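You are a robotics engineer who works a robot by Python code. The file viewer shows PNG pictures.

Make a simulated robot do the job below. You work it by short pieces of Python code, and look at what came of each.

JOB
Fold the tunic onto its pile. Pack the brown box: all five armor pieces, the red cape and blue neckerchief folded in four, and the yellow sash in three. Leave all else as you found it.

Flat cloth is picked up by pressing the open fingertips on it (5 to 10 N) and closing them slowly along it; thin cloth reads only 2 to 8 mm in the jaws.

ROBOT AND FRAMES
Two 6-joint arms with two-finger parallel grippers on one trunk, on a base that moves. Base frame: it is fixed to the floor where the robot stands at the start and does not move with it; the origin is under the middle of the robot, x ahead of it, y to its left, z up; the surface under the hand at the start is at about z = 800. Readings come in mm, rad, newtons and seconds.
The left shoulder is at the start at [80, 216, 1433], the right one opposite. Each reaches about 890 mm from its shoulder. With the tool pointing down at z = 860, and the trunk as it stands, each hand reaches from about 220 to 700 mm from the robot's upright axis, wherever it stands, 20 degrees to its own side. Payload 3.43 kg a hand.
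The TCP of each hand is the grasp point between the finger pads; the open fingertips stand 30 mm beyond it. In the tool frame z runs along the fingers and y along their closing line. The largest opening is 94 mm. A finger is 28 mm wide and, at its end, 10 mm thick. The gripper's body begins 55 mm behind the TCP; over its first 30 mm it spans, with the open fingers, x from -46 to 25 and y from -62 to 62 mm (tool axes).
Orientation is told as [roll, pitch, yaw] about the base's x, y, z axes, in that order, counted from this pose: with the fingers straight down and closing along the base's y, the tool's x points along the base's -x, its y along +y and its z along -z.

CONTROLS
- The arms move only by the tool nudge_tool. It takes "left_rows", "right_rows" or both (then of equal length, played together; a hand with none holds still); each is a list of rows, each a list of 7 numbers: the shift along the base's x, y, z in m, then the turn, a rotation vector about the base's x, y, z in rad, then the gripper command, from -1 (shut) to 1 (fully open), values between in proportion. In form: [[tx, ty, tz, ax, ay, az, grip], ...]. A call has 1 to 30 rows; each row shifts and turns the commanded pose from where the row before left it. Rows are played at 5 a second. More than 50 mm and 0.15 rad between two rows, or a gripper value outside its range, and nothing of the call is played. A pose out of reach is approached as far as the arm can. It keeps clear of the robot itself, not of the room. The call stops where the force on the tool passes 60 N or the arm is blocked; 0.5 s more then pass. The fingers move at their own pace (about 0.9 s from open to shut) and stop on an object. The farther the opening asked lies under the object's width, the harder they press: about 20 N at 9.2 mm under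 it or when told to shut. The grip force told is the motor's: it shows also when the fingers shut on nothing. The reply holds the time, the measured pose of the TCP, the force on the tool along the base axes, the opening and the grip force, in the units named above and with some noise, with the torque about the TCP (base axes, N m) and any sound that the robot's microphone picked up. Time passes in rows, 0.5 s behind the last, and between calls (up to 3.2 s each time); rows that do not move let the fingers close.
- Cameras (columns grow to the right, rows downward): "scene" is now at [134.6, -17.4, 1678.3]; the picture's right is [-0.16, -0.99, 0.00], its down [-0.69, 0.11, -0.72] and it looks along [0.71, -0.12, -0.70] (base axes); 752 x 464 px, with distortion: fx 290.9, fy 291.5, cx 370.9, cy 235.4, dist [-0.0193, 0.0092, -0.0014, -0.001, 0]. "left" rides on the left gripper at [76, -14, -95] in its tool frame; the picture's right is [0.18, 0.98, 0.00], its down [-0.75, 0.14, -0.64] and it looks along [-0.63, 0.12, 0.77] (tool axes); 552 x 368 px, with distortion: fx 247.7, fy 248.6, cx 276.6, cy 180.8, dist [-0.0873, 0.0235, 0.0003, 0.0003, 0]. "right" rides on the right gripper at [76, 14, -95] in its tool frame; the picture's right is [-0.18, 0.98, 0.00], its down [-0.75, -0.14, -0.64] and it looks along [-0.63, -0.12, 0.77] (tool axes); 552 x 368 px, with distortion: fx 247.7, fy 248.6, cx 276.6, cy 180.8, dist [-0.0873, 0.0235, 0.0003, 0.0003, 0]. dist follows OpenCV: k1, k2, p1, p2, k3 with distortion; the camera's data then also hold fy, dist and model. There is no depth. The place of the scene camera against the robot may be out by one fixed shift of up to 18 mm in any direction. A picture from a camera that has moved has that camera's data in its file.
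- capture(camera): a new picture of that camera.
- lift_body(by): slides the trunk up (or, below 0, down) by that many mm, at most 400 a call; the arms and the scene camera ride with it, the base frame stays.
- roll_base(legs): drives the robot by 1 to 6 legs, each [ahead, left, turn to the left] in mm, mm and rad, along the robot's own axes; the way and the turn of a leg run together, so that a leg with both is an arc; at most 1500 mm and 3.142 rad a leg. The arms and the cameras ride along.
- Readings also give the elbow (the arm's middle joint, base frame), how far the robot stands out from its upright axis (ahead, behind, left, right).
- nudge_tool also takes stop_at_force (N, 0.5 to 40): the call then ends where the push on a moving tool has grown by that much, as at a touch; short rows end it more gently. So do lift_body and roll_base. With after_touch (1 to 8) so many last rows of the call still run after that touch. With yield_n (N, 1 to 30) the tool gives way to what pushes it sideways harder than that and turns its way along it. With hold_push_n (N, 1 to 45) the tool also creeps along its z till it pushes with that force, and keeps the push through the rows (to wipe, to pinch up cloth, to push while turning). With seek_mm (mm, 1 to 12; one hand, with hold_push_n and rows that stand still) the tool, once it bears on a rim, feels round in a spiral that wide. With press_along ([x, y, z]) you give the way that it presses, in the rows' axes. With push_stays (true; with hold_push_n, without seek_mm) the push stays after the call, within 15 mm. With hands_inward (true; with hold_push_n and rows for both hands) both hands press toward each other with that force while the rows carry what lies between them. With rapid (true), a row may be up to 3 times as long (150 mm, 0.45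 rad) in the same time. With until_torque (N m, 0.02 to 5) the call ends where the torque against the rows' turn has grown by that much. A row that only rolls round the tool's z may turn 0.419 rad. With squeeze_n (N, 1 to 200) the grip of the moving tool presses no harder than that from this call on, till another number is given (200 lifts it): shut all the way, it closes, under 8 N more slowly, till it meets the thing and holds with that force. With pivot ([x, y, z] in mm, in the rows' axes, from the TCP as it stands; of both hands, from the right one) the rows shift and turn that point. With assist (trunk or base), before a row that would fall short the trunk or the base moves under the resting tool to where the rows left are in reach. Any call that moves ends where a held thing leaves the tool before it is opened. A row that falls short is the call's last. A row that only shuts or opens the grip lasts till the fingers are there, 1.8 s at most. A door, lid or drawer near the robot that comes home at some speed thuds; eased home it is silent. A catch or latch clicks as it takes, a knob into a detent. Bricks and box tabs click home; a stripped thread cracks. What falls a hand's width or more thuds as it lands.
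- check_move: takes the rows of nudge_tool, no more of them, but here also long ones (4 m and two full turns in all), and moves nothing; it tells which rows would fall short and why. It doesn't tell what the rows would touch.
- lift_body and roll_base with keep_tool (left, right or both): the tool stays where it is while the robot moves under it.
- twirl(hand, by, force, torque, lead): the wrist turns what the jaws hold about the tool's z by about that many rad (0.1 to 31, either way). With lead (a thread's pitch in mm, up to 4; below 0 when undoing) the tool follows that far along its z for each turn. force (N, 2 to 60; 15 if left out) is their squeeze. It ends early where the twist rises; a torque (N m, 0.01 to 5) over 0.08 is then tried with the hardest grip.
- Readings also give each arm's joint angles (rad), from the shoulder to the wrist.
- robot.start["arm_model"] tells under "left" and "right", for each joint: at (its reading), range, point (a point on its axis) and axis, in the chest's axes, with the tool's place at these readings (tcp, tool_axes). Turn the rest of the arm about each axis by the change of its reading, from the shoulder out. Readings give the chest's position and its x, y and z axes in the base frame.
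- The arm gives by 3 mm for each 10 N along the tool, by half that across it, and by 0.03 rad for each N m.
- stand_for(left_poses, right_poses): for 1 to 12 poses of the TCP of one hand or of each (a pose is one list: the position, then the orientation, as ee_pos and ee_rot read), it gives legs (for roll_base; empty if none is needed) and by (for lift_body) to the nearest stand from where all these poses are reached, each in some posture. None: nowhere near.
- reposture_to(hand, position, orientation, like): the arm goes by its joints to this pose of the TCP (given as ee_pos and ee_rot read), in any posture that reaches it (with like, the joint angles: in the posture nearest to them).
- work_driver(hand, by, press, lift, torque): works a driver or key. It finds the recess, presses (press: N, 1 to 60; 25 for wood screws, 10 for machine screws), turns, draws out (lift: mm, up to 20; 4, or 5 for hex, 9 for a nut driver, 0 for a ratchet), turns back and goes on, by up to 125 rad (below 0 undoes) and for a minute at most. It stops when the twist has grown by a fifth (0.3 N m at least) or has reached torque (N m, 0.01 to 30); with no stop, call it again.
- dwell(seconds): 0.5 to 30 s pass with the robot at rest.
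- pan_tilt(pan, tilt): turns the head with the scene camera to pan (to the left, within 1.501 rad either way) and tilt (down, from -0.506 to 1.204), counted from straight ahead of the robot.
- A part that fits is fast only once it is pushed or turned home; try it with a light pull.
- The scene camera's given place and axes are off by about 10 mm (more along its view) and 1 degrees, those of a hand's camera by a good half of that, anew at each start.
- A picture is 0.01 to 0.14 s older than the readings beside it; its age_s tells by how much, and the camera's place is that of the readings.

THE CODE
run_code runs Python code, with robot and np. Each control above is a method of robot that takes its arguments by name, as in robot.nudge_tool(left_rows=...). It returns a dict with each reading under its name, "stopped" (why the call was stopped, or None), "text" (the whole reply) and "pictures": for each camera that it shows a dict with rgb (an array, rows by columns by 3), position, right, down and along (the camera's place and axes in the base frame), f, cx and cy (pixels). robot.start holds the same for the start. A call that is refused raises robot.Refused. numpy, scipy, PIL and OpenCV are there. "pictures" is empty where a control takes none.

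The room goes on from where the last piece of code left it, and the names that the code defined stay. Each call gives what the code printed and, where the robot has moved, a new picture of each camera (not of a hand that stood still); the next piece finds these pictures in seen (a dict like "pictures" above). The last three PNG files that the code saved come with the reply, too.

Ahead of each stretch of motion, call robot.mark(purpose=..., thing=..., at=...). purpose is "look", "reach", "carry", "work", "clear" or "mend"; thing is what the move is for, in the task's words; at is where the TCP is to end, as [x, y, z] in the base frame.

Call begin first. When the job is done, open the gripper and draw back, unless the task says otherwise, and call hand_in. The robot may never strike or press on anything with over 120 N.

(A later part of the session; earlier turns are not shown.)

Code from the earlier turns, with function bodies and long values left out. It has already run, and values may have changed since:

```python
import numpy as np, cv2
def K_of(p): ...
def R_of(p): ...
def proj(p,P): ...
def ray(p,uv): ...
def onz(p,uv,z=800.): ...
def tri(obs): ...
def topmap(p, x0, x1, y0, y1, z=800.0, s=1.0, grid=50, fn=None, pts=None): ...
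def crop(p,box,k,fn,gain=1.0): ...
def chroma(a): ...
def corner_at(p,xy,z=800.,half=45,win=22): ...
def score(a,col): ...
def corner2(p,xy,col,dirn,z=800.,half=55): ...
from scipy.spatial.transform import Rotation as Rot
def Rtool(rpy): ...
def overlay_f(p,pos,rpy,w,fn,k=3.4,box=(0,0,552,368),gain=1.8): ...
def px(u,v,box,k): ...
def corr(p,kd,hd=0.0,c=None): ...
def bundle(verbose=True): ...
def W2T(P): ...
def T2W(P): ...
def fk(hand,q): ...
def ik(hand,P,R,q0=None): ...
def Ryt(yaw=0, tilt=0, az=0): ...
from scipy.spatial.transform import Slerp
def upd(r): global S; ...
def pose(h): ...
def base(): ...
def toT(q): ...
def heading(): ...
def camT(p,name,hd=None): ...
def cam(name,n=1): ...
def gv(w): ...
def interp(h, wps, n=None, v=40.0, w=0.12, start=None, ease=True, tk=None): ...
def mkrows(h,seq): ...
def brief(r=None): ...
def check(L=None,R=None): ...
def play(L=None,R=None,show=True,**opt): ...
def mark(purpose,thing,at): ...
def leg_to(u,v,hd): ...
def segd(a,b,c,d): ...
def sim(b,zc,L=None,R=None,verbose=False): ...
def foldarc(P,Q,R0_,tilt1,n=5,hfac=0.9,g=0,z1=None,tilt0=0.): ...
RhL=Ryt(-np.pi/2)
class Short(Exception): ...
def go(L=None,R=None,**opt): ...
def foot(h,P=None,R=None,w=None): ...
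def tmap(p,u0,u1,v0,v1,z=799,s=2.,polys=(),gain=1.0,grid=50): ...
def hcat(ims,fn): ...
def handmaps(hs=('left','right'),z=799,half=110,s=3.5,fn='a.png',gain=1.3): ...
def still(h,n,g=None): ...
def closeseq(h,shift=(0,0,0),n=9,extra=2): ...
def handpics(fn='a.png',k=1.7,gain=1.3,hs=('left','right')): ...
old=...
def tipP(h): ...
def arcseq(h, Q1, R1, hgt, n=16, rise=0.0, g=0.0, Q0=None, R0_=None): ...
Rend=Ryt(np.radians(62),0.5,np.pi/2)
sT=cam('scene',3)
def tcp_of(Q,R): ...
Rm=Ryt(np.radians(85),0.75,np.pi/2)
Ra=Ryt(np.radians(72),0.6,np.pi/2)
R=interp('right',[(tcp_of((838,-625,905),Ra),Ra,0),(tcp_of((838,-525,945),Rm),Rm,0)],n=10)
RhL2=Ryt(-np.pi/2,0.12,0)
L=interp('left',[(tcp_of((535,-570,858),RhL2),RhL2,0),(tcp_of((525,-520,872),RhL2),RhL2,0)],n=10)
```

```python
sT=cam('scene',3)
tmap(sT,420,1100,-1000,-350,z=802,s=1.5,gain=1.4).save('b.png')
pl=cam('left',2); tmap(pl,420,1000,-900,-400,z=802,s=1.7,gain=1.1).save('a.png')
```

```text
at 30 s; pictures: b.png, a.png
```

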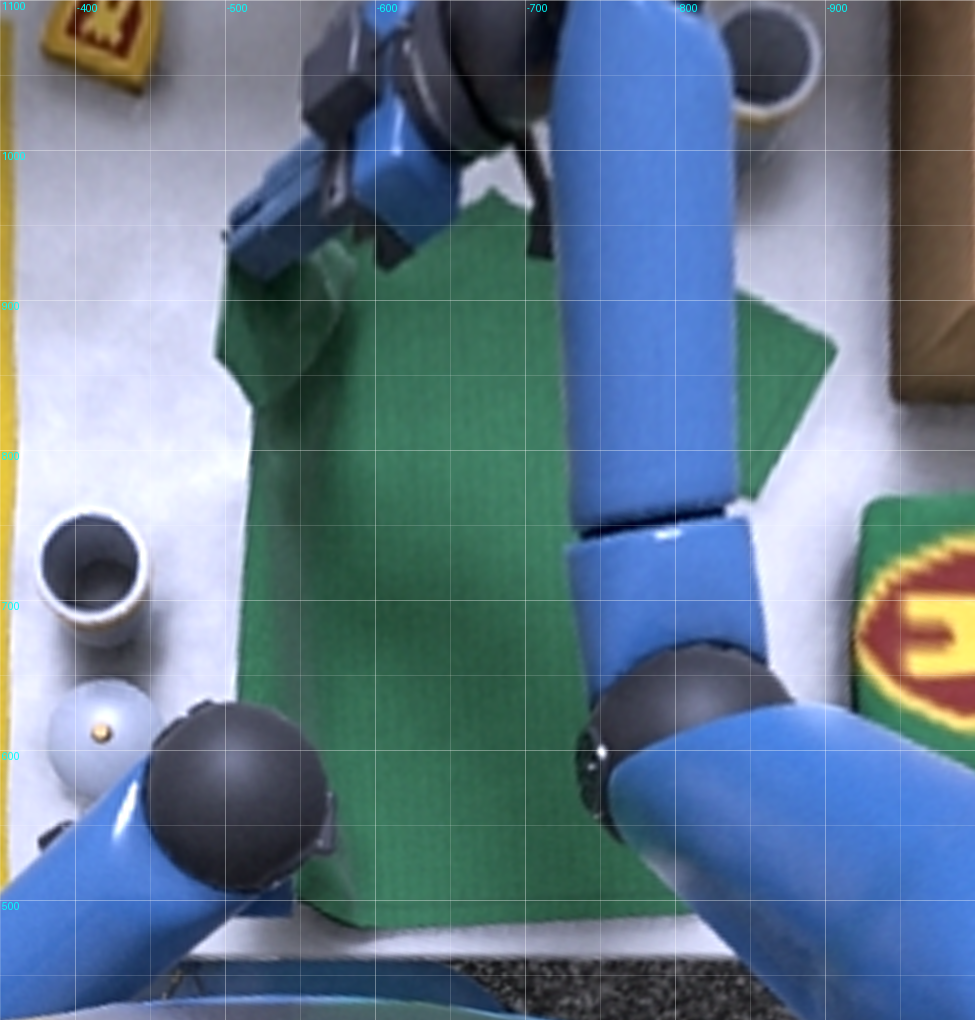

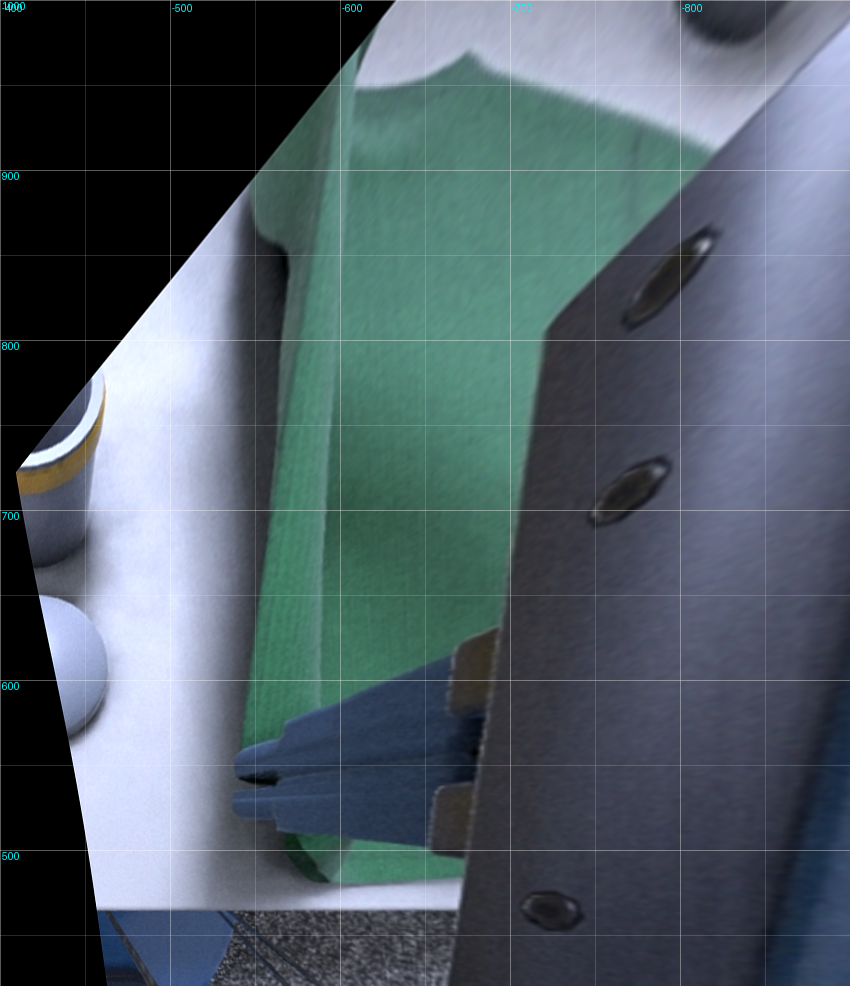

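```python
Ra=Ryt(np.radians(105),0.3,np.pi/2); Rb=Ryt(np.radians(120))
R=interp('right',[(tcp_of((836,-455,900),Ra),Ra,0),(tcp_of((833,-402,822),Rb),Rb,0)],n=10)
L=interp('left',[(tcp_of((531,-490,845),RhL),RhL,0),((536,-473,835),RhL,0)],n=10)
mark('mend','tunic',L[-1][0])
P=L[-1][0]
L+=[(P+np.array([-20*f,0,-1.0]),RhL,48*f) for f in (0.2,0.4,0.6,0.8,1.0)]
Pn=L[-1][0]; L+=[(Pn,RhL,48)]
L+=interp('left',[(Pn+[0,-2,16],RhL,48),((508,-482,860),Ryt(0),30)],start=(Pn,RhL,48),n=14,tk=[0,0.13,1])
go(L,R)
handmaps(z=802,half=130,s=3)
sT=cam('scene',3)
tmap(sT,420,1100,-1000,-350,z=802,s=1.5,gain=1.4).save('b.png')
```

```text
t=37.4 stopped=None base=[282.826, -540.613, 0.007] chest z=1355.0
 left: P=[508.1, -482.0, 860.0] z=[0.0, 0.01, -1.0] y=[-0.0, 1.0, 0.01] F=[0.8, 0.9, -1.5] w=30.3 gf=0.0 q=[-0.824, -0.372, 0.0, 2.251, -0.005, -1.883, 0.819]
 right: P=[832.4, -402.0, 843.7] z=[0.0, 0.0, -1.0] y=[-0.86, -0.5, -0.0] F=[2.8, 1.4, 1.7] w=4.4 gf=20.1 q=[-0.639, 0.756, 0.0, 0.716, 0.002, -1.468, -1.45]
 left joints allow a turn about the tool's z of: [3.84, -2.094] | right joints allow a turn about the tool's z of: [4.363, -1.571]
at 37 s; pictures: scene, right, left, a.png, b.png
```

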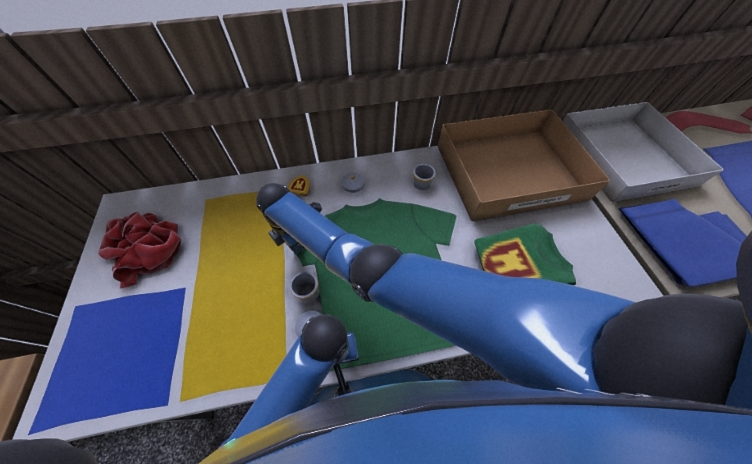

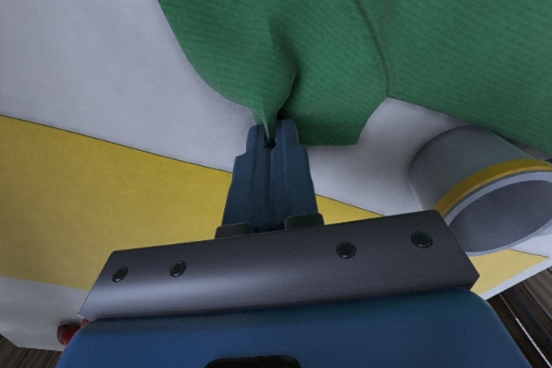

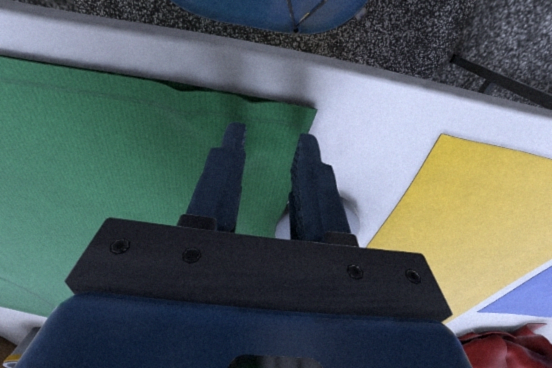

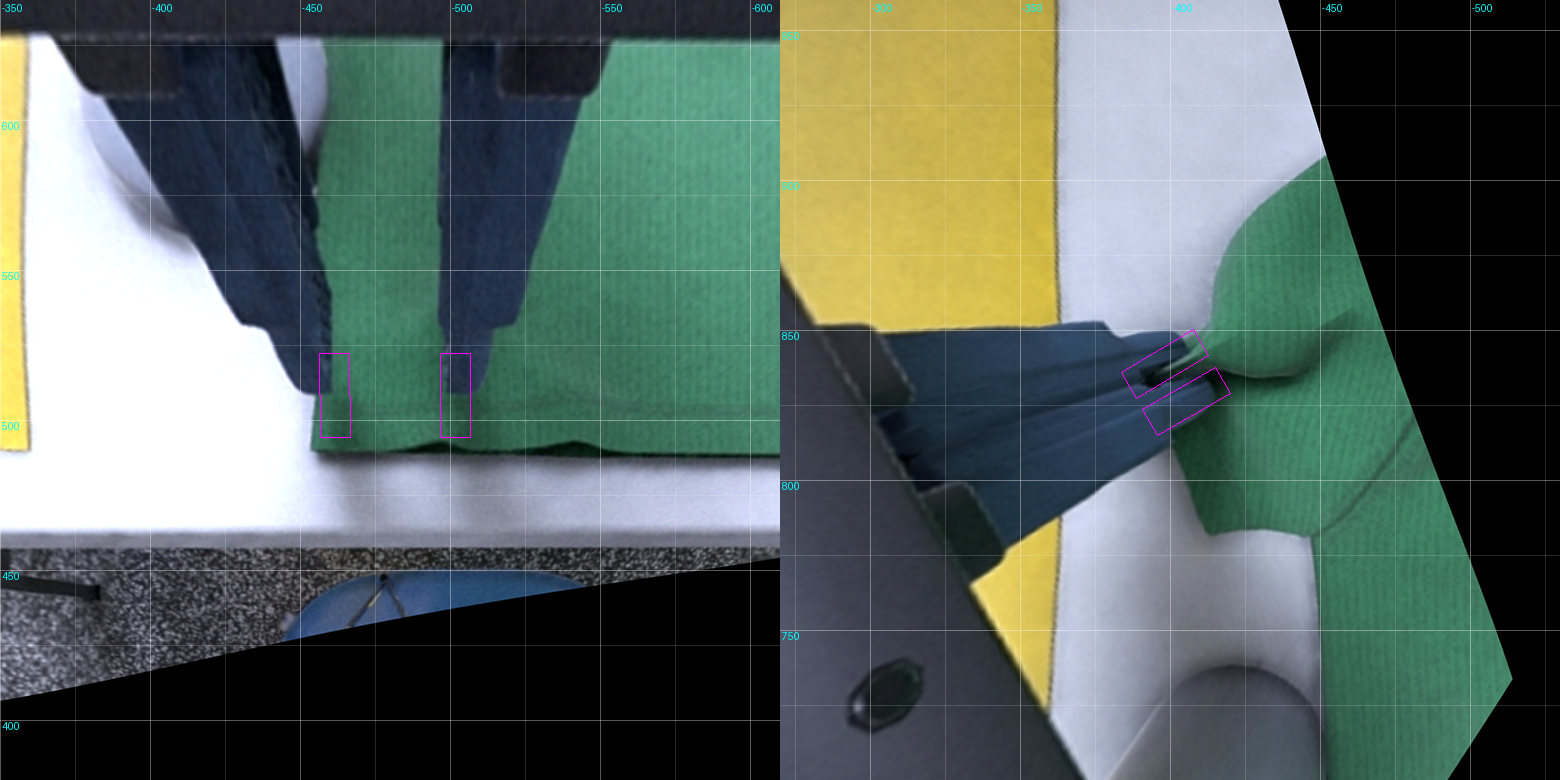

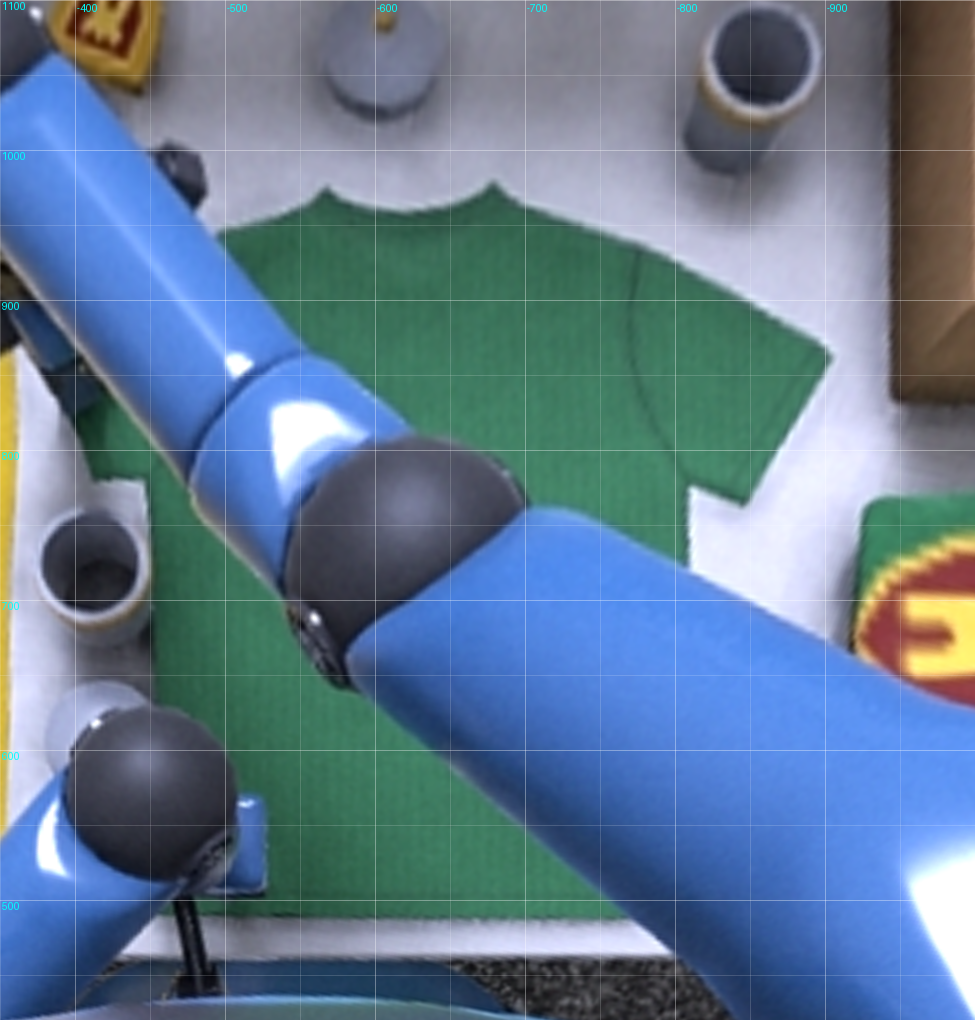

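```python
mark('reach','tunic',[507,-475,832])
play(L=interp('left',[((507,-475,836),Ryt(0),26)],n=3),show=False)
play(L=still('left',4),hold_push_n=7,show=False)
mark('work','tunic',[507,-486,832])
r=play(L=closeseq('left',(0,-10,0),n=6,extra=3),hold_push_n=7)
handpics(hs=('left',),k=2.5)
```

```text
t=41.4 stopped=None base=[282.826, -540.613, 0.007] chest z=1355.1
 left: P=[506.3, -484.6, 832.5] z=[-0.0, -0.0, -1.0] y=[-0.0, 1.0, -0.0] F=[0.4, 3.5, 6.7] w=4.8 gf=3.2 q=[-0.829, -0.384, 0.0, 2.171, 0.003, -1.789, 0.827]
 right: P=[832.3, -401.9, 843.8] z=[0.0, 0.0, -1.0] y=[-0.86, -0.5, -0.0] F=[2.9, 2.7, 1.9] w=4.4 gf=20.1 q=[-0.639, 0.756, 0.0, 0.716, 0.002, -1.468, -1.45]
 left joints allow a turn about the tool's z of: [3.84, -2.094]
at 41 s; pictures: scene, left, a.png
```

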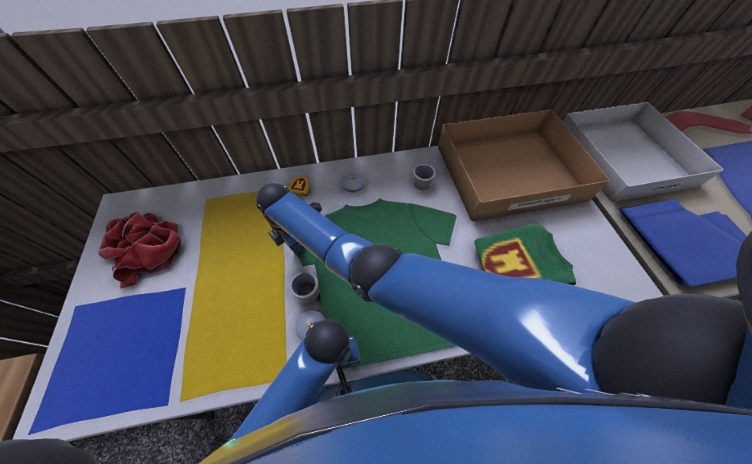

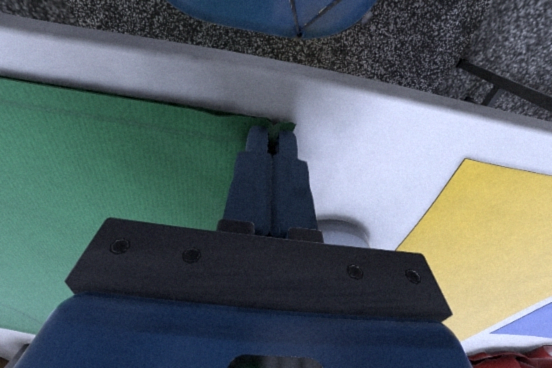

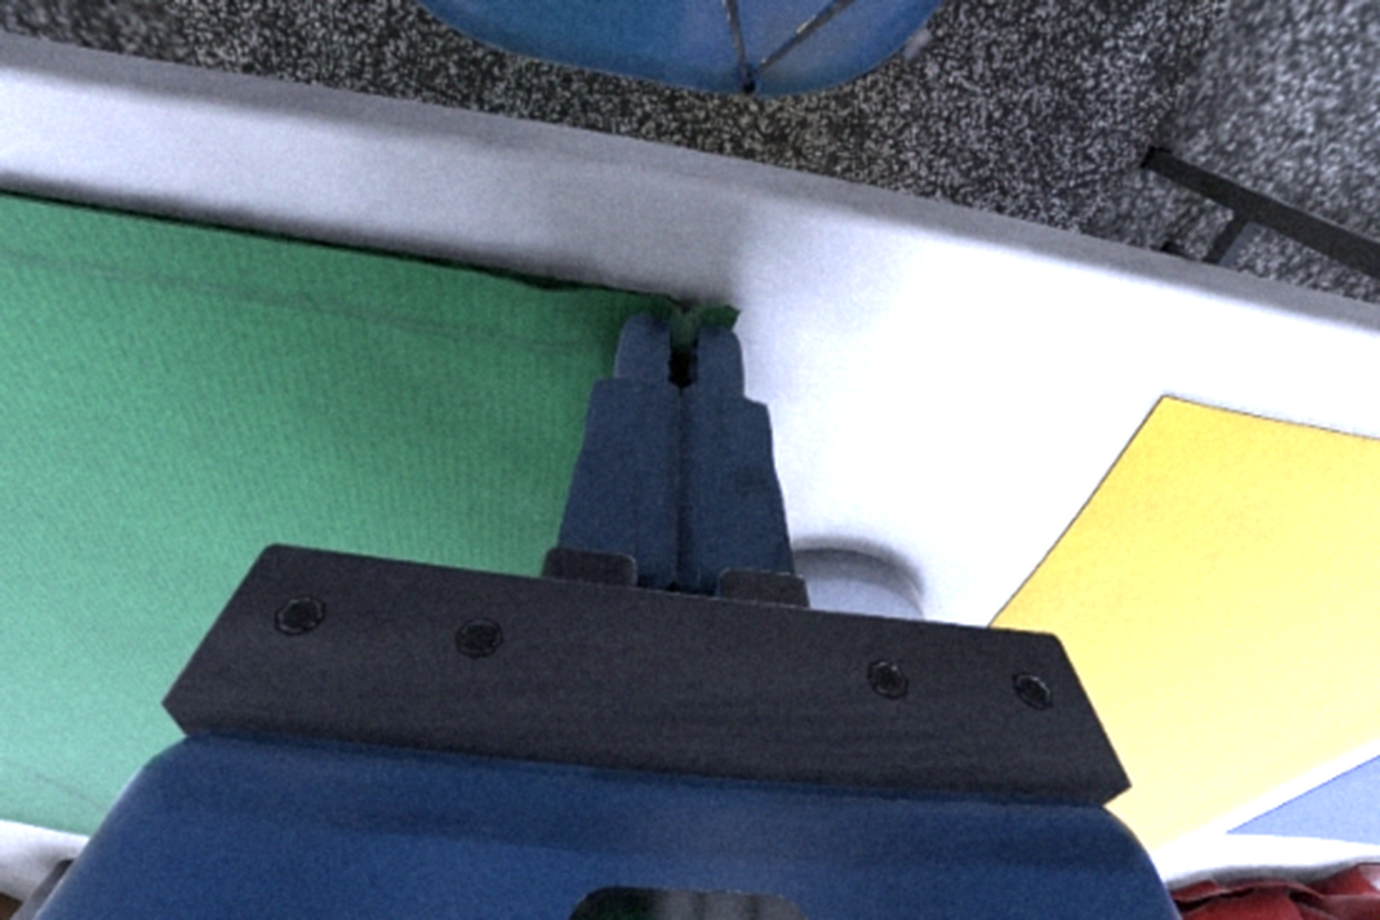

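```python
Rend=Ryt(np.radians(70),0.95,np.pi/2)
R=arcseq('right',(830,-622,836),Rend,78,n=16)
RhE=Ryt(0,0.12,np.radians(70))
L=arcseq('left',(507,-556,822),RhE,26,n=16)
mark('work','tunic',R[-1][0])
go(L,R)
sT=cam('scene',3)
tmap(sT,420,1100,-1000,-350,z=805,s=1.5,gain=1.4).save('b.png')
handpics()
```

```text
t=45.1 stopped=None base=[282.826, -540.613, 0.007] chest z=1355.1
 left: P=[506.5, -557.4, 846.1] z=[0.04, 0.11, -0.99] y=[0.0, 0.99, 0.11] F=[-0.3, 0.6, -0.9] w=4.8 gf=3.9 q=[-1.075, -0.169, 0.0, 2.039, -0.091, -1.946, 1.035]
 right: P=[830.6, -640.1, 848.6] z=[0.0, 0.81, -0.58] y=[-0.94, 0.2, 0.28] F=[3.0, 1.8, 1.5] w=4.4 gf=19.5 q=[0.113, 0.342, 0.0, 1.161, 0.944, -1.618, -1.333]
 left joints allow a turn about the tool's z of: [4.014, -1.92] | right joints allow a turn about the tool's z of: [4.189, -1.571]
at 45 s; pictures: scene, right, left, b.png, a.png
```

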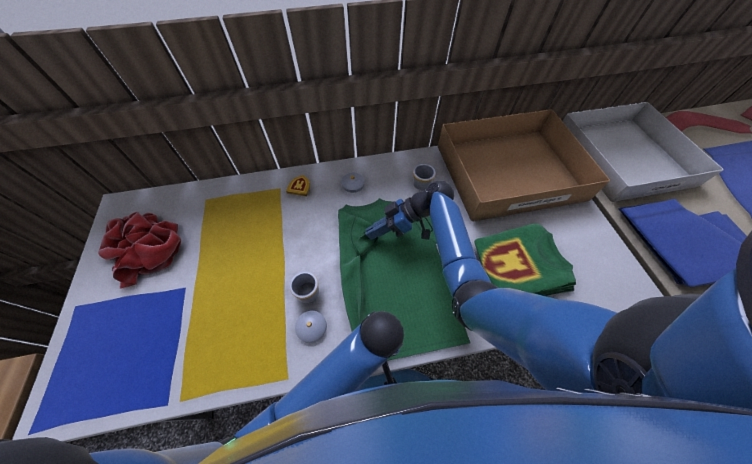

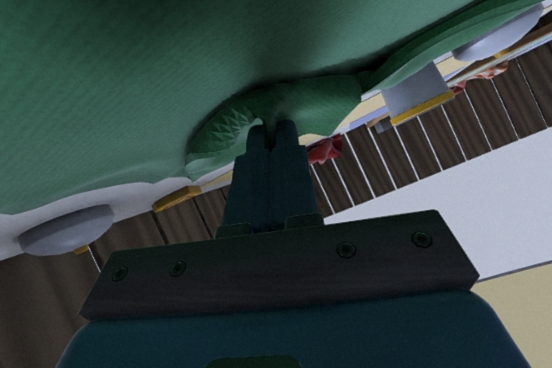

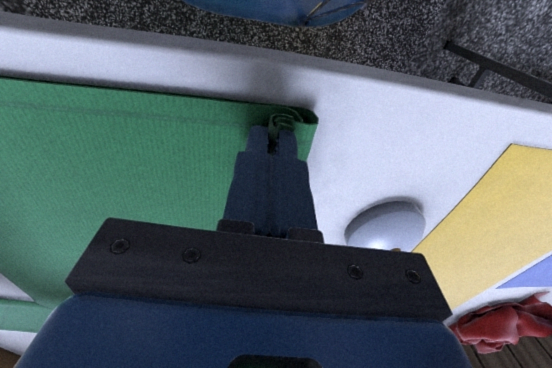

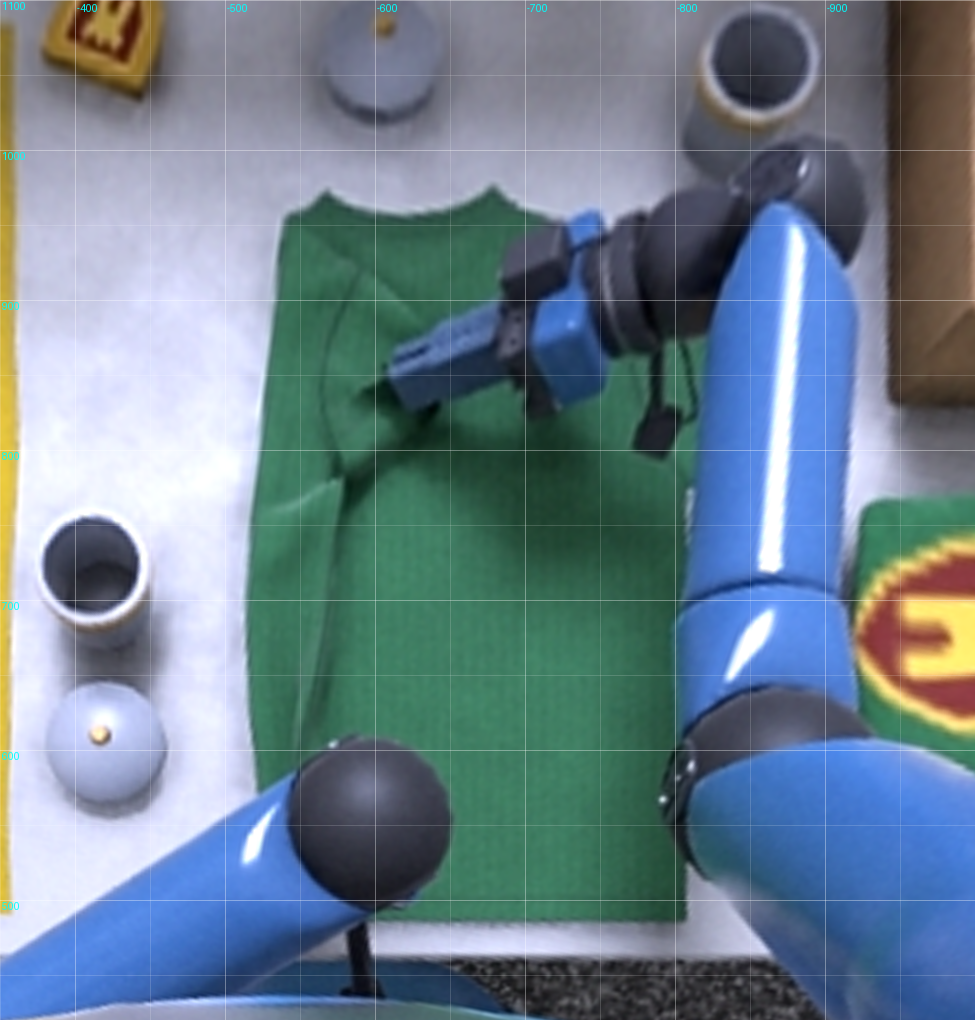

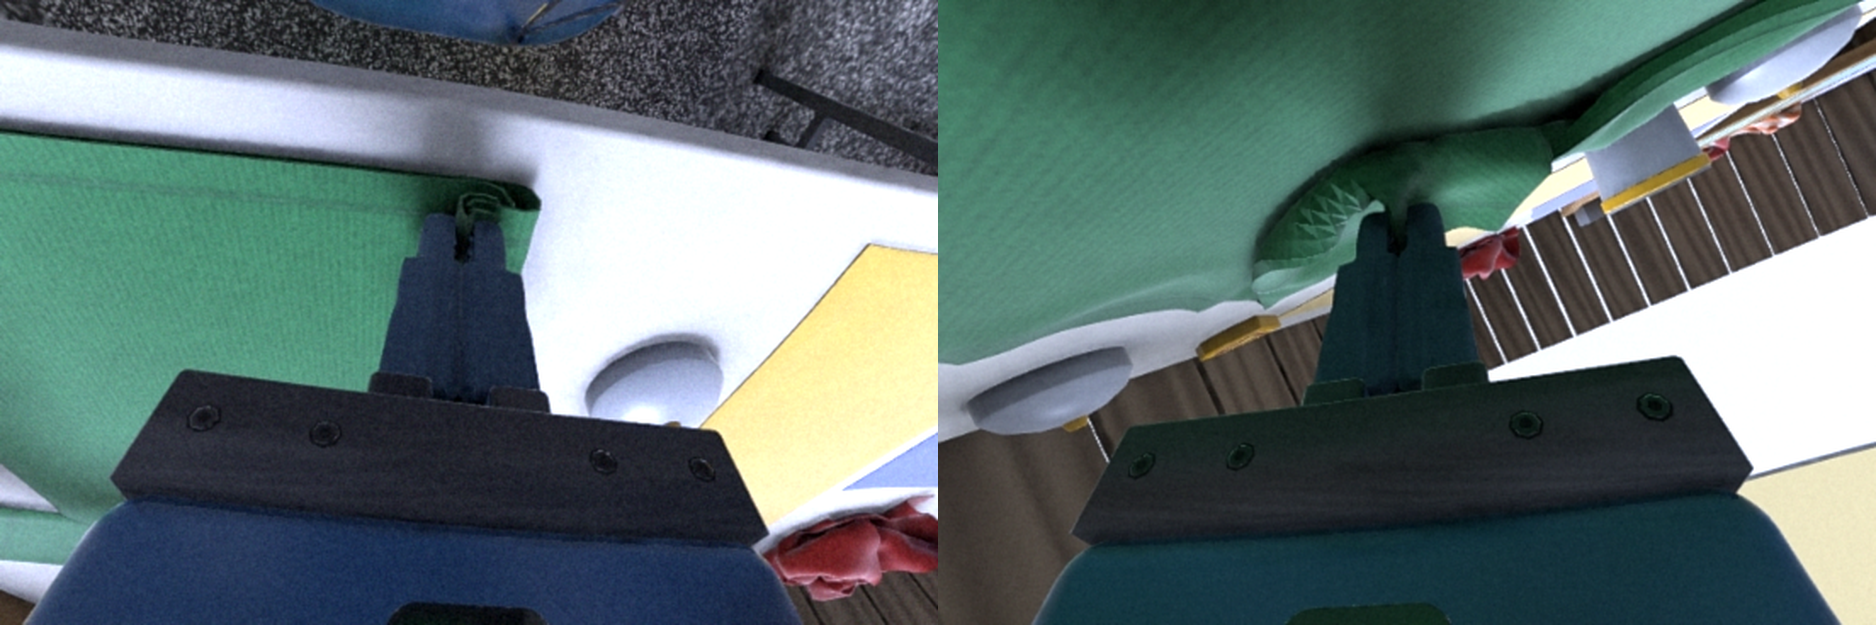

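```python
Pl,Rl=pose('left'); Pr,Rr_=pose('right')
L=[(Pl+[0,-1,0],Rl,12),(Pl+[0,-4,0],Rl,22),(Pl+[0,-9,0],Rl,22),(Pl+[0,-16,-1],Rl,22),(Pl+[0,-28,-2],Rl,22),(Pl+[0,-42,-3],Rl,22),(Pl+[0,-56,-3],Rl,22),(Pl+[0,-68,4],Rl,22),(Pl+[3,-74,20],Rl,22),(Pl+[8,-72,34],Rl,22)]
R=[(Pr,Rr_,16),(Pr+[0,-1,0],Rr_,32),(Pr+[0,-4,0],Rr_,40),(Pr+[0,-12,0],Rr_,40),(Pr+[0,-26,0],Rr_,40),(Pr+[0,-44,1],Rr_,40),(Pr+[0,-64,6],Rr_,40),(Pr+[0,-86,18],Rr_,40),(Pr+[0,-106,34],Rr_,40),(Pr+[0,-118,48],Rr_,40)]
mark('clear','tunic',R[-1][0])
go(L,R)
sT=cam('scene',3)
tmap(sT,420,1100,-1000,-350,z=805,s=1.5,gain=1.4).save('b.png')
handpics()
```

```text
Traceback (most recent call last):
  File "code27", line 6, in <module>
    go(L,R)
    ~~^^^^^
  File "code16", line 9, in go
    if 'short' in t or 'meet' in t: raise Short(t)
                                    ^^^^^^^^^^^^^^
Short: left hand would fall short: row 2, 3, 4, 5, 6, 7, 8, 9 (row 2: the arm would meet the robot's body; short by 3.0 mm and 0.0 rad; no clear posture reaches the last pose from here; it does with the base -100.0 mm ahead and 0.0 to the left; it does with the tool turned by [-0.175, 0.192, 0.017] rad about the base axes; with assist the robot looks for a place from which the rows are in reach)
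at 45 s; pictures: scene
```

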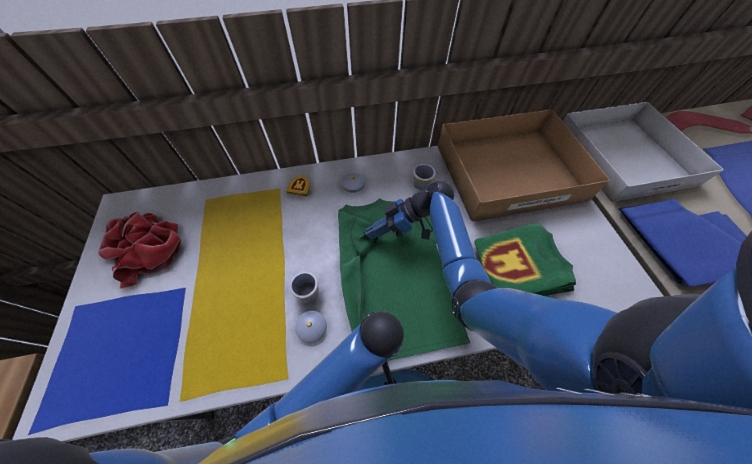

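```python
def mkL(yaw,du,tl):
    Re=Ryt(yaw,tl,np.pi); sl=Slerp([0,1],Rot.from_matrix(np.array([Rl,Re])))
    Q=tipP('left'); offs=[(0,-1,0),(0,-4,0),(0,-9,0),(0,-16,-1),(0,-28,-2),(0,-42,-3),(0,-56,-3),(0,-68,4),(3,-74,18),(8,-72,30)]
    out=[]
    for i,o in enumerate(offs):
        f=min(1,(i+1)/4); Rx=sl([f]).as_matrix()[0]
        out.append((tcp_of(Q+o+np.array([du*f,0,0]),Rx),Rx,12 if i==0 else 22))
    return out
for a in [(0,0,0),(0,6,0),(-0.25,4,0),(0,6,0.06),(-0.25,8,0.06)]:
    t=check(mkL(*a),R); print(a,t[:130])
    if 'short' not in t: L=mkL(*a); break
mark('clear','tunic',R[-1][0])
go(L,R)
sT=cam('scene',3)
tmap(sT,420,1100,-1000,-350,z=805,s=1.5,gain=1.4).save('b.png')
handpics()
```

```text
(0, 0, 0) left hand would fall short: row 6, 7, 8, 9 (row 6: the arm would meet the robot's body; short by 14.0 mm and 0.0 rad; no clear pos
(0, 6, 0) left hand would fall short: row 6, 7, 8, 9 (row 6: the arm would meet the robot's body; short by 11.0 mm and 0.0 rad; no clear pos
(-0.25, 4, 0) left hand would fall short: row 6, 7, 8, 9 (row 6: the arm would meet the robot's body; short by 13.0 mm and 0.0 rad; no clear pos
(0, 6, 0.06) left hand would fall short: row 8, 9 (row 8: the arm would meet the robot's body; short by 14.0 mm and 0.0 rad; no clear posture r
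(-0.25, 8, 0.06) left hand would fall short: row 8, 9 (row 8: the arm would meet the robot's body; short by 10.0 mm and 0.0 rad; another posture of
Traceback (most recent call last):
  File "code28", line 14, in <module>
    go(L,R)
    ~~^^^^^
  File "code16", line 9, in go
    if 'short' in t or 'meet' in t: raise Short(t)
                                    ^^^^^^^^^^^^^^
Short: left hand would fall short: row 2, 3, 4, 5, 6, 7, 8, 9 (row 2: the arm would meet the robot's body; short by 3.0 mm and 0.0 rad; no clear posture reaches the last pose from here; it does with the base -100.0 mm ahead and 0.0 to the left; it does with the tool turned by [-0.175, 0.192, 0.017] rad about the base axes; with assist the robot looks for a place from which the rows are in reach)
at 45 s; pictures: scene
```

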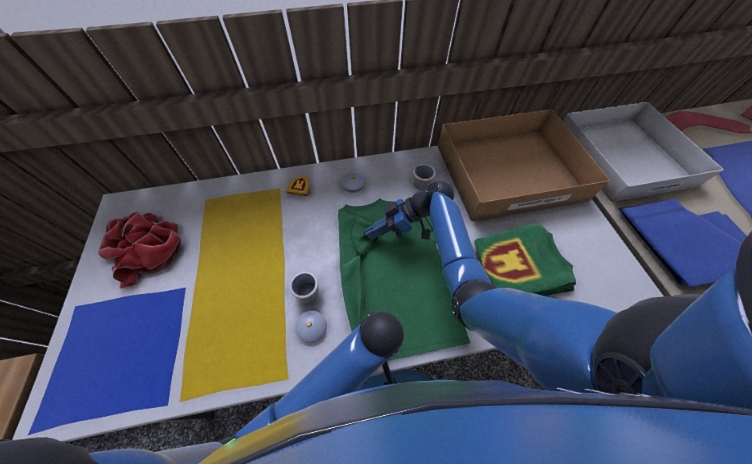

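```python
def mkL(tl,az,du):
    Re=Ryt(0,tl,az); sl=Slerp([0,1],Rot.from_matrix(np.array([Rl,Re])))
    Q=tipP('left'); offs=[(0,-1,0),(0,-4,0),(0,-9,0),(0,-16,-1),(0,-28,-2),(0,-42,-3),(0,-56,-3),(0,-66,4),(3,-70,18),(8,-66,32)]
    out=[]
    for i,o in enumerate(offs):
        f=min(1,(i+1)/7); Rx=sl([f]).as_matrix()[0]
        out.append((tcp_of(Q+o+np.array([du*f,0,0]),Rx),Rx,12 if i==0 else 22))
    return out
L=None
for a in [(0.2,-np.pi/2,3),(0.25,-1.9,4),(0.33,-1.9,6)]:
    t=check(mkL(*a),R); print(a,t[:130])
    if 'short' not in t: L=mkL(*a); break
assert L
mark('clear','tunic',R[-1][0])
go(L,R)
sT=cam('scene',3)
tmap(sT,420,1100,-1000,-350,z=805,s=1.5,gain=1.4).save('b.png')
handpics()
```

```text
(0.2, -1.5707963267948966, 3) every row is in reach
t=47.9 stopped=None base=[282.826, -540.613, 0.007] chest z=1355.0
 left: P=[518.2, -617.5, 877.3] z=[-0.0, -0.2, -0.98] y=[-0.0, 0.98, -0.2] F=[-0.2, 1.1, -1.4] w=21.8 gf=0.0 q=[-1.014, -0.127, 0.0, 2.091, 0.108, -1.798, 1.044]
 right: P=[830.3, -758.1, 897.7] z=[0.0, 0.81, -0.58] y=[-0.94, 0.2, 0.28] F=[2.0, 0.3, 0.4] w=40.5 gf=0.0 q=[0.351, 0.41, 0.0, 1.215, 0.932, -1.88, -1.381]
 left joints allow a turn about the tool's z of: [4.014, -1.92] | right joints allow a turn about the tool's z of: [4.363, -1.571]
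at 48 s; pictures: scene, right, left, b.png, a.png
```

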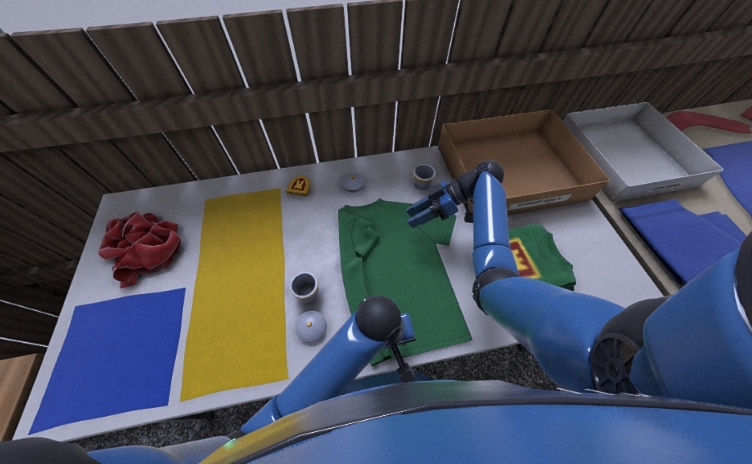

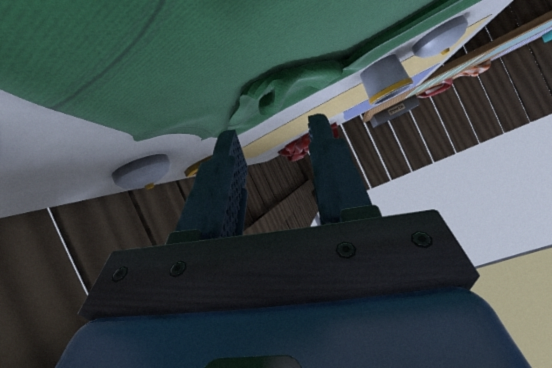

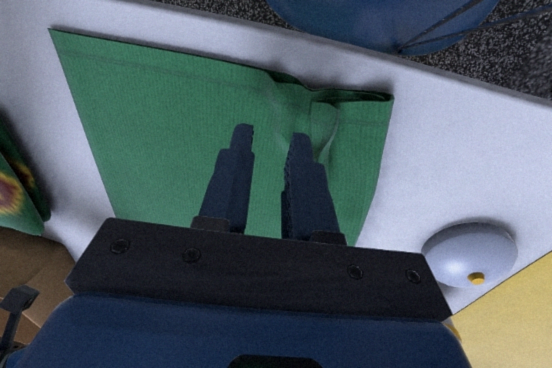

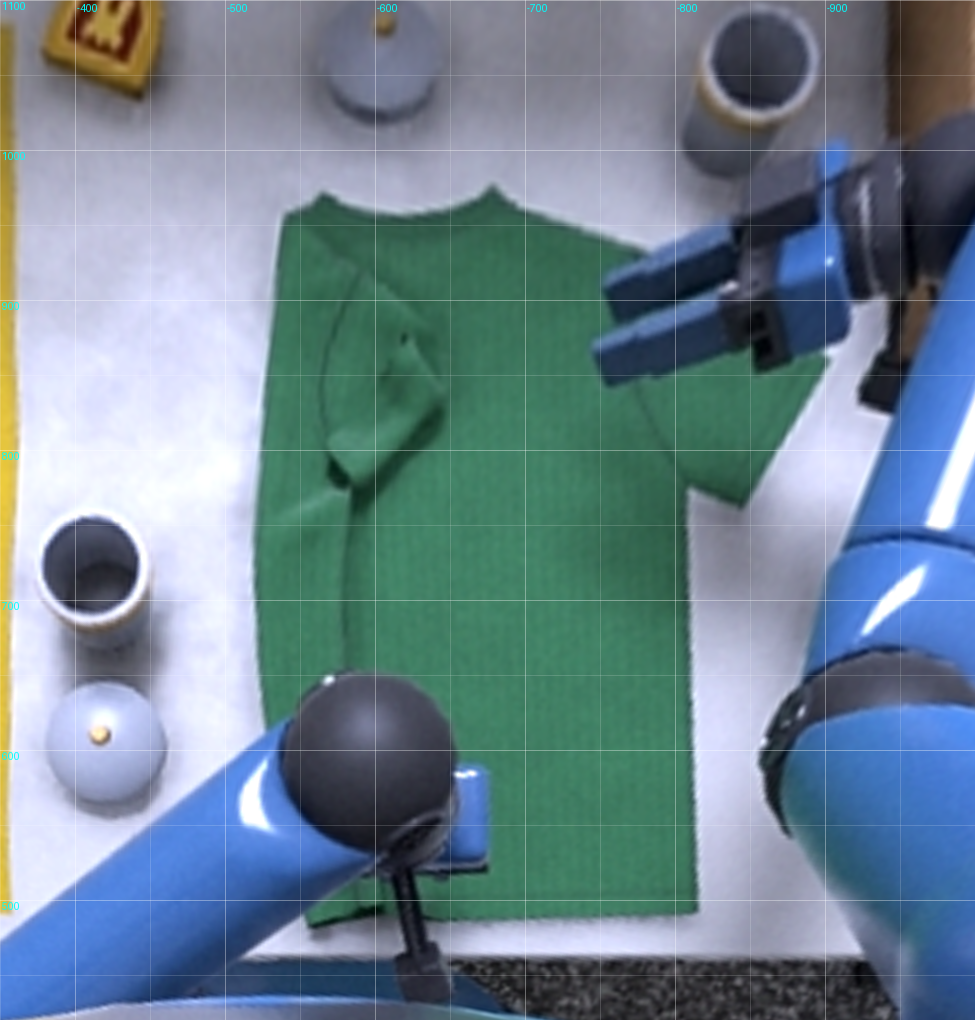

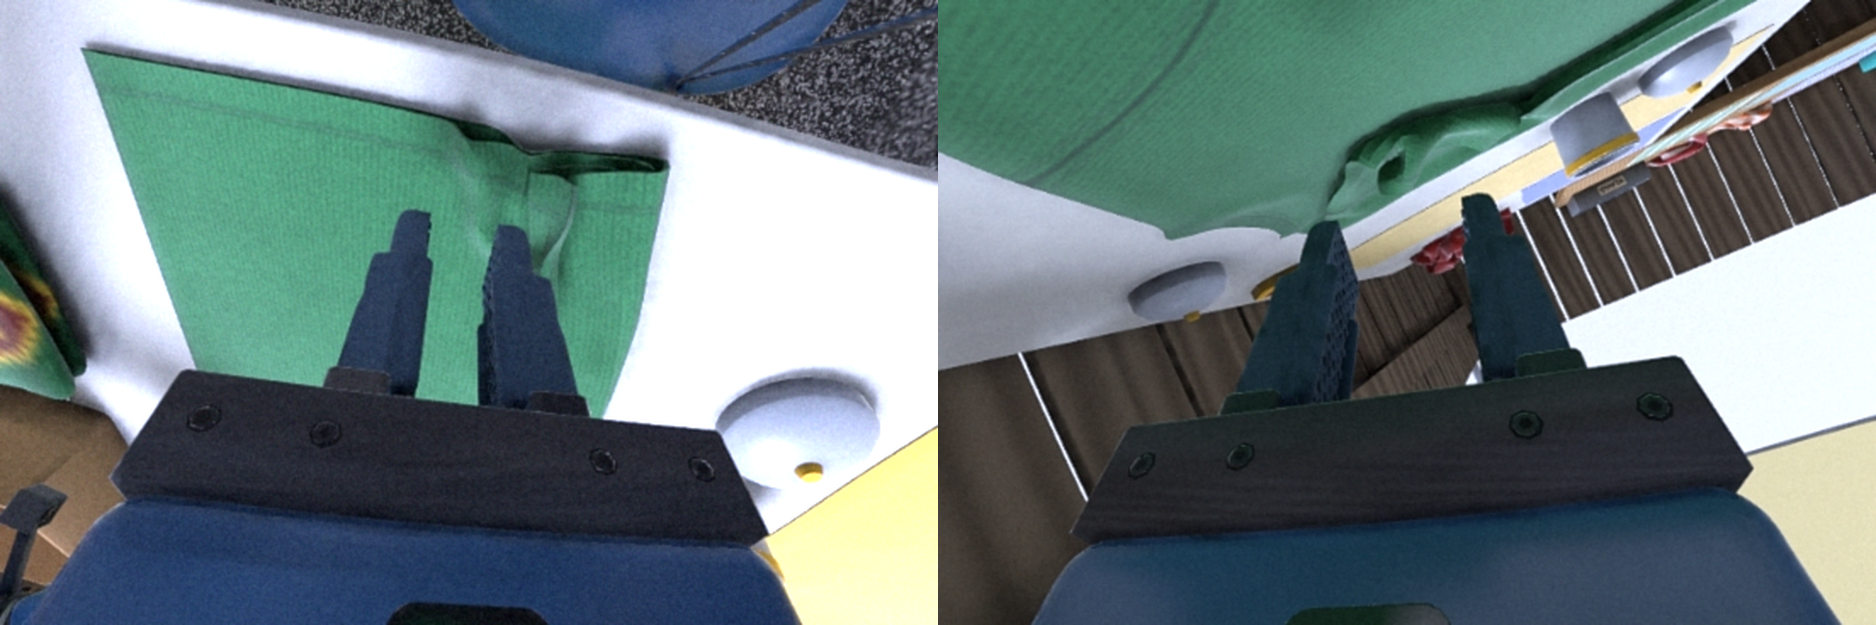

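```python
mark('mend','tunic',[508,-552,838])
L=interp('left',[((510,-580,858),Ryt(0),12),((508,-578,842),Ryt(0),12)],n=5)
R=interp('right',[((790,-780,900),Ryt(0.9,0.6,np.pi/2),30)],n=5)
go(L,R,show=False)
play(L=still('left',4),hold_push_n=4)
P,Rl=pose('left')
play(L=[(P+[0,26*(i+1)/5,0],Rl,12) for i in range(5)],hold_push_n=4)
handpics(hs=('left',),k=2)
```

```text
t=50.9 stopped=None base=[282.826, -540.613, 0.007] chest z=1355.1
 left: P=[508.1, -577.3, 837.2] z=[0.0, -0.0, -1.0] y=[0.0, 1.0, -0.0] F=[-1.4, 0.0, 0.6] w=11.9 gf=0.1 q=[-1.045, -0.168, 0.0, 2.012, -0.003, -1.843, 1.038]
 right: P=[790.2, -780.4, 899.4] z=[-0.0, 0.57, -0.82] y=[-0.78, 0.51, 0.36] F=[3.3, 1.9, -0.5] w=30.3 gf=0.1 q=[0.321, 0.279, 0.0, 1.569, 0.627, -1.979, -0.995]
 left joints allow a turn about the tool's z of: [4.014, -1.92]
t=52.4 stopped=None base=[282.826, -540.613, 0.007] chest z=1355.1
 left: P=[508.4, -551.9, 836.1] z=[0.0, -0.0, -1.0] y=[0.0, 1.0, -0.0] F=[-0.5, -1.9, 3.8] w=11.9 gf=0.2 q=[-0.997, -0.229, 0.0, 2.065, -0.002, -1.831, 0.991]
 right: P=[790.2, -780.4, 899.4] z=[-0.0, 0.57, -0.82] y=[-0.78, 0.51, 0.36] F=[1.7, 1.6, 0.7] w=30.3 gf=0.1 q=[0.321, 0.279, 0.0, 1.569, 0.627, -1.979, -0.995]
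 left joints allow a turn about the tool's z of: [3.84, -1.92]
at 52 s; pictures: scene, right, left, a.png
```

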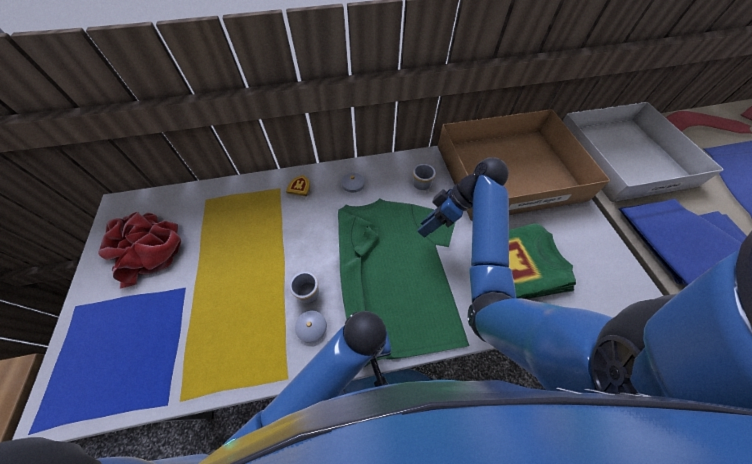

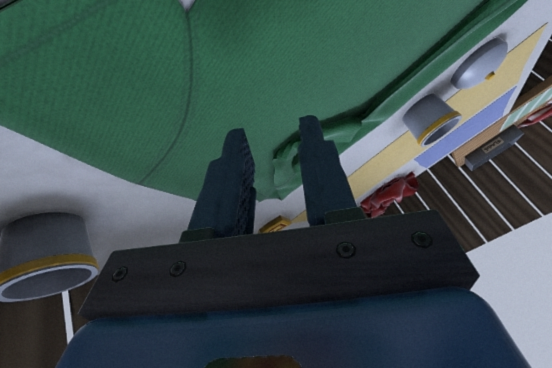

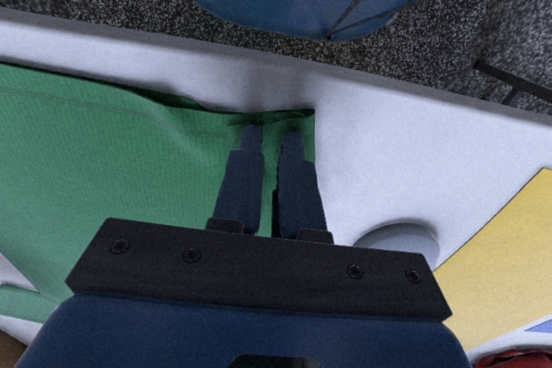

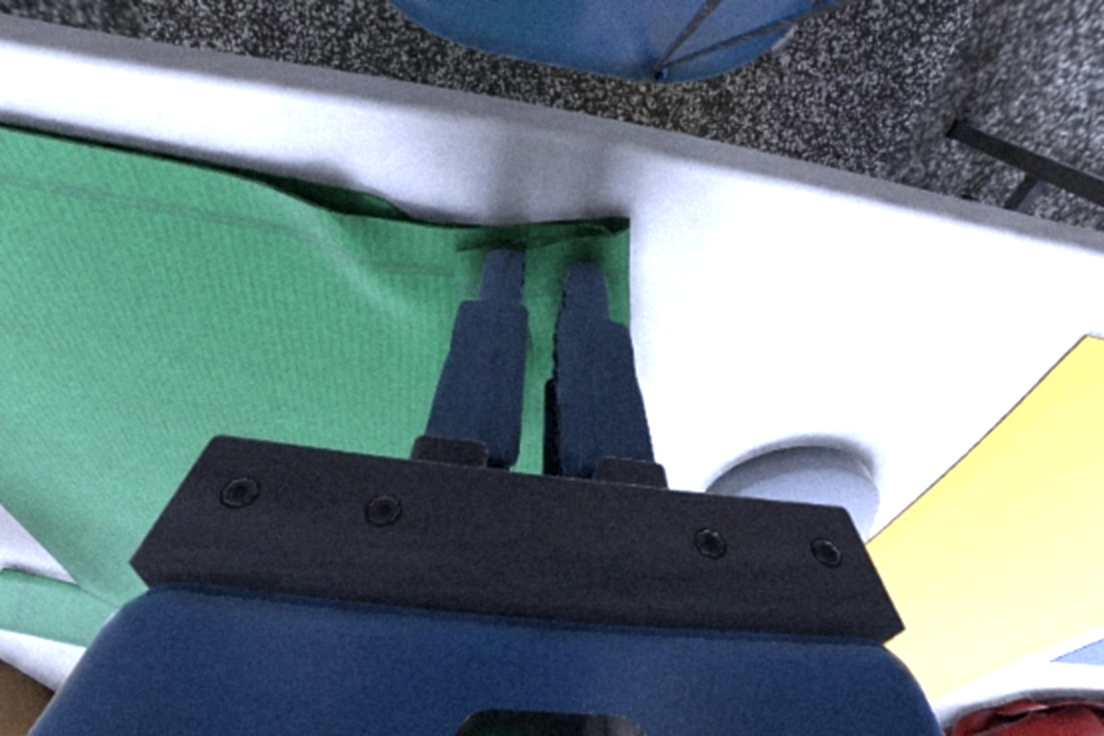

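```python
bv=-728; sh=bv-base()[1]
azr=np.radians(-31.5)   # cuff direction of the right sleeve
RsR=Ryt(azr)            # closing across the cuff
L=interp('left',[((512,-548,868),Ryt(0),18),((700,-530,885),Ryt(-0.25),26),((832,-872-sh,872),RsR,26)],n=18,tk=[0,0.14,0.6,1])
R=interp('right',[((640,-760,885),Ryt(0.4,0.2,np.pi/2),26),((520,-790-sh,872),Ryt(0),26)],n=18,tk=[0,0.5,1])
print(min(x[-1] for x in sim(base(),1355,L,R)))
mark('reach','tunic',[832,-872,872])
go(L,R,show=False)
r=upd(robot.roll_base(legs=[leg_to(285,bv,0)])); brief(r)
handmaps(z=802,half=130,s=3)
sT=cam('scene',3)
tmap(sT,420,1100,-1000,-350,z=805,s=1.5,gain=1.4).save('b.png')
```

```text
129
t=58.7 stopped=None base=[283.646, -727.701, 0.001] chest z=1355.0
 left: P=[831.5, -876.1, 869.8] z=[0.0, 0.01, -1.0] y=[0.53, 0.85, 0.0] F=[0.3, 1.2, 0.0] w=25.8 gf=0.1 q=[-0.656, 0.757, 0.0, 0.798, -0.003, -1.555, 0.103]
 right: P=[520.3, -791.5, 871.6] z=[0.0, 0.0, -1.0] y=[0.01, 1.0, 0.0] F=[-0.7, 1.1, 1.6] w=26.5 gf=0.0 q=[-0.77, -0.351, 0.0, 2.274, 0.0, -1.923, 0.771]
at 59 s; pictures: scene, right, left, a.png, b.png
```

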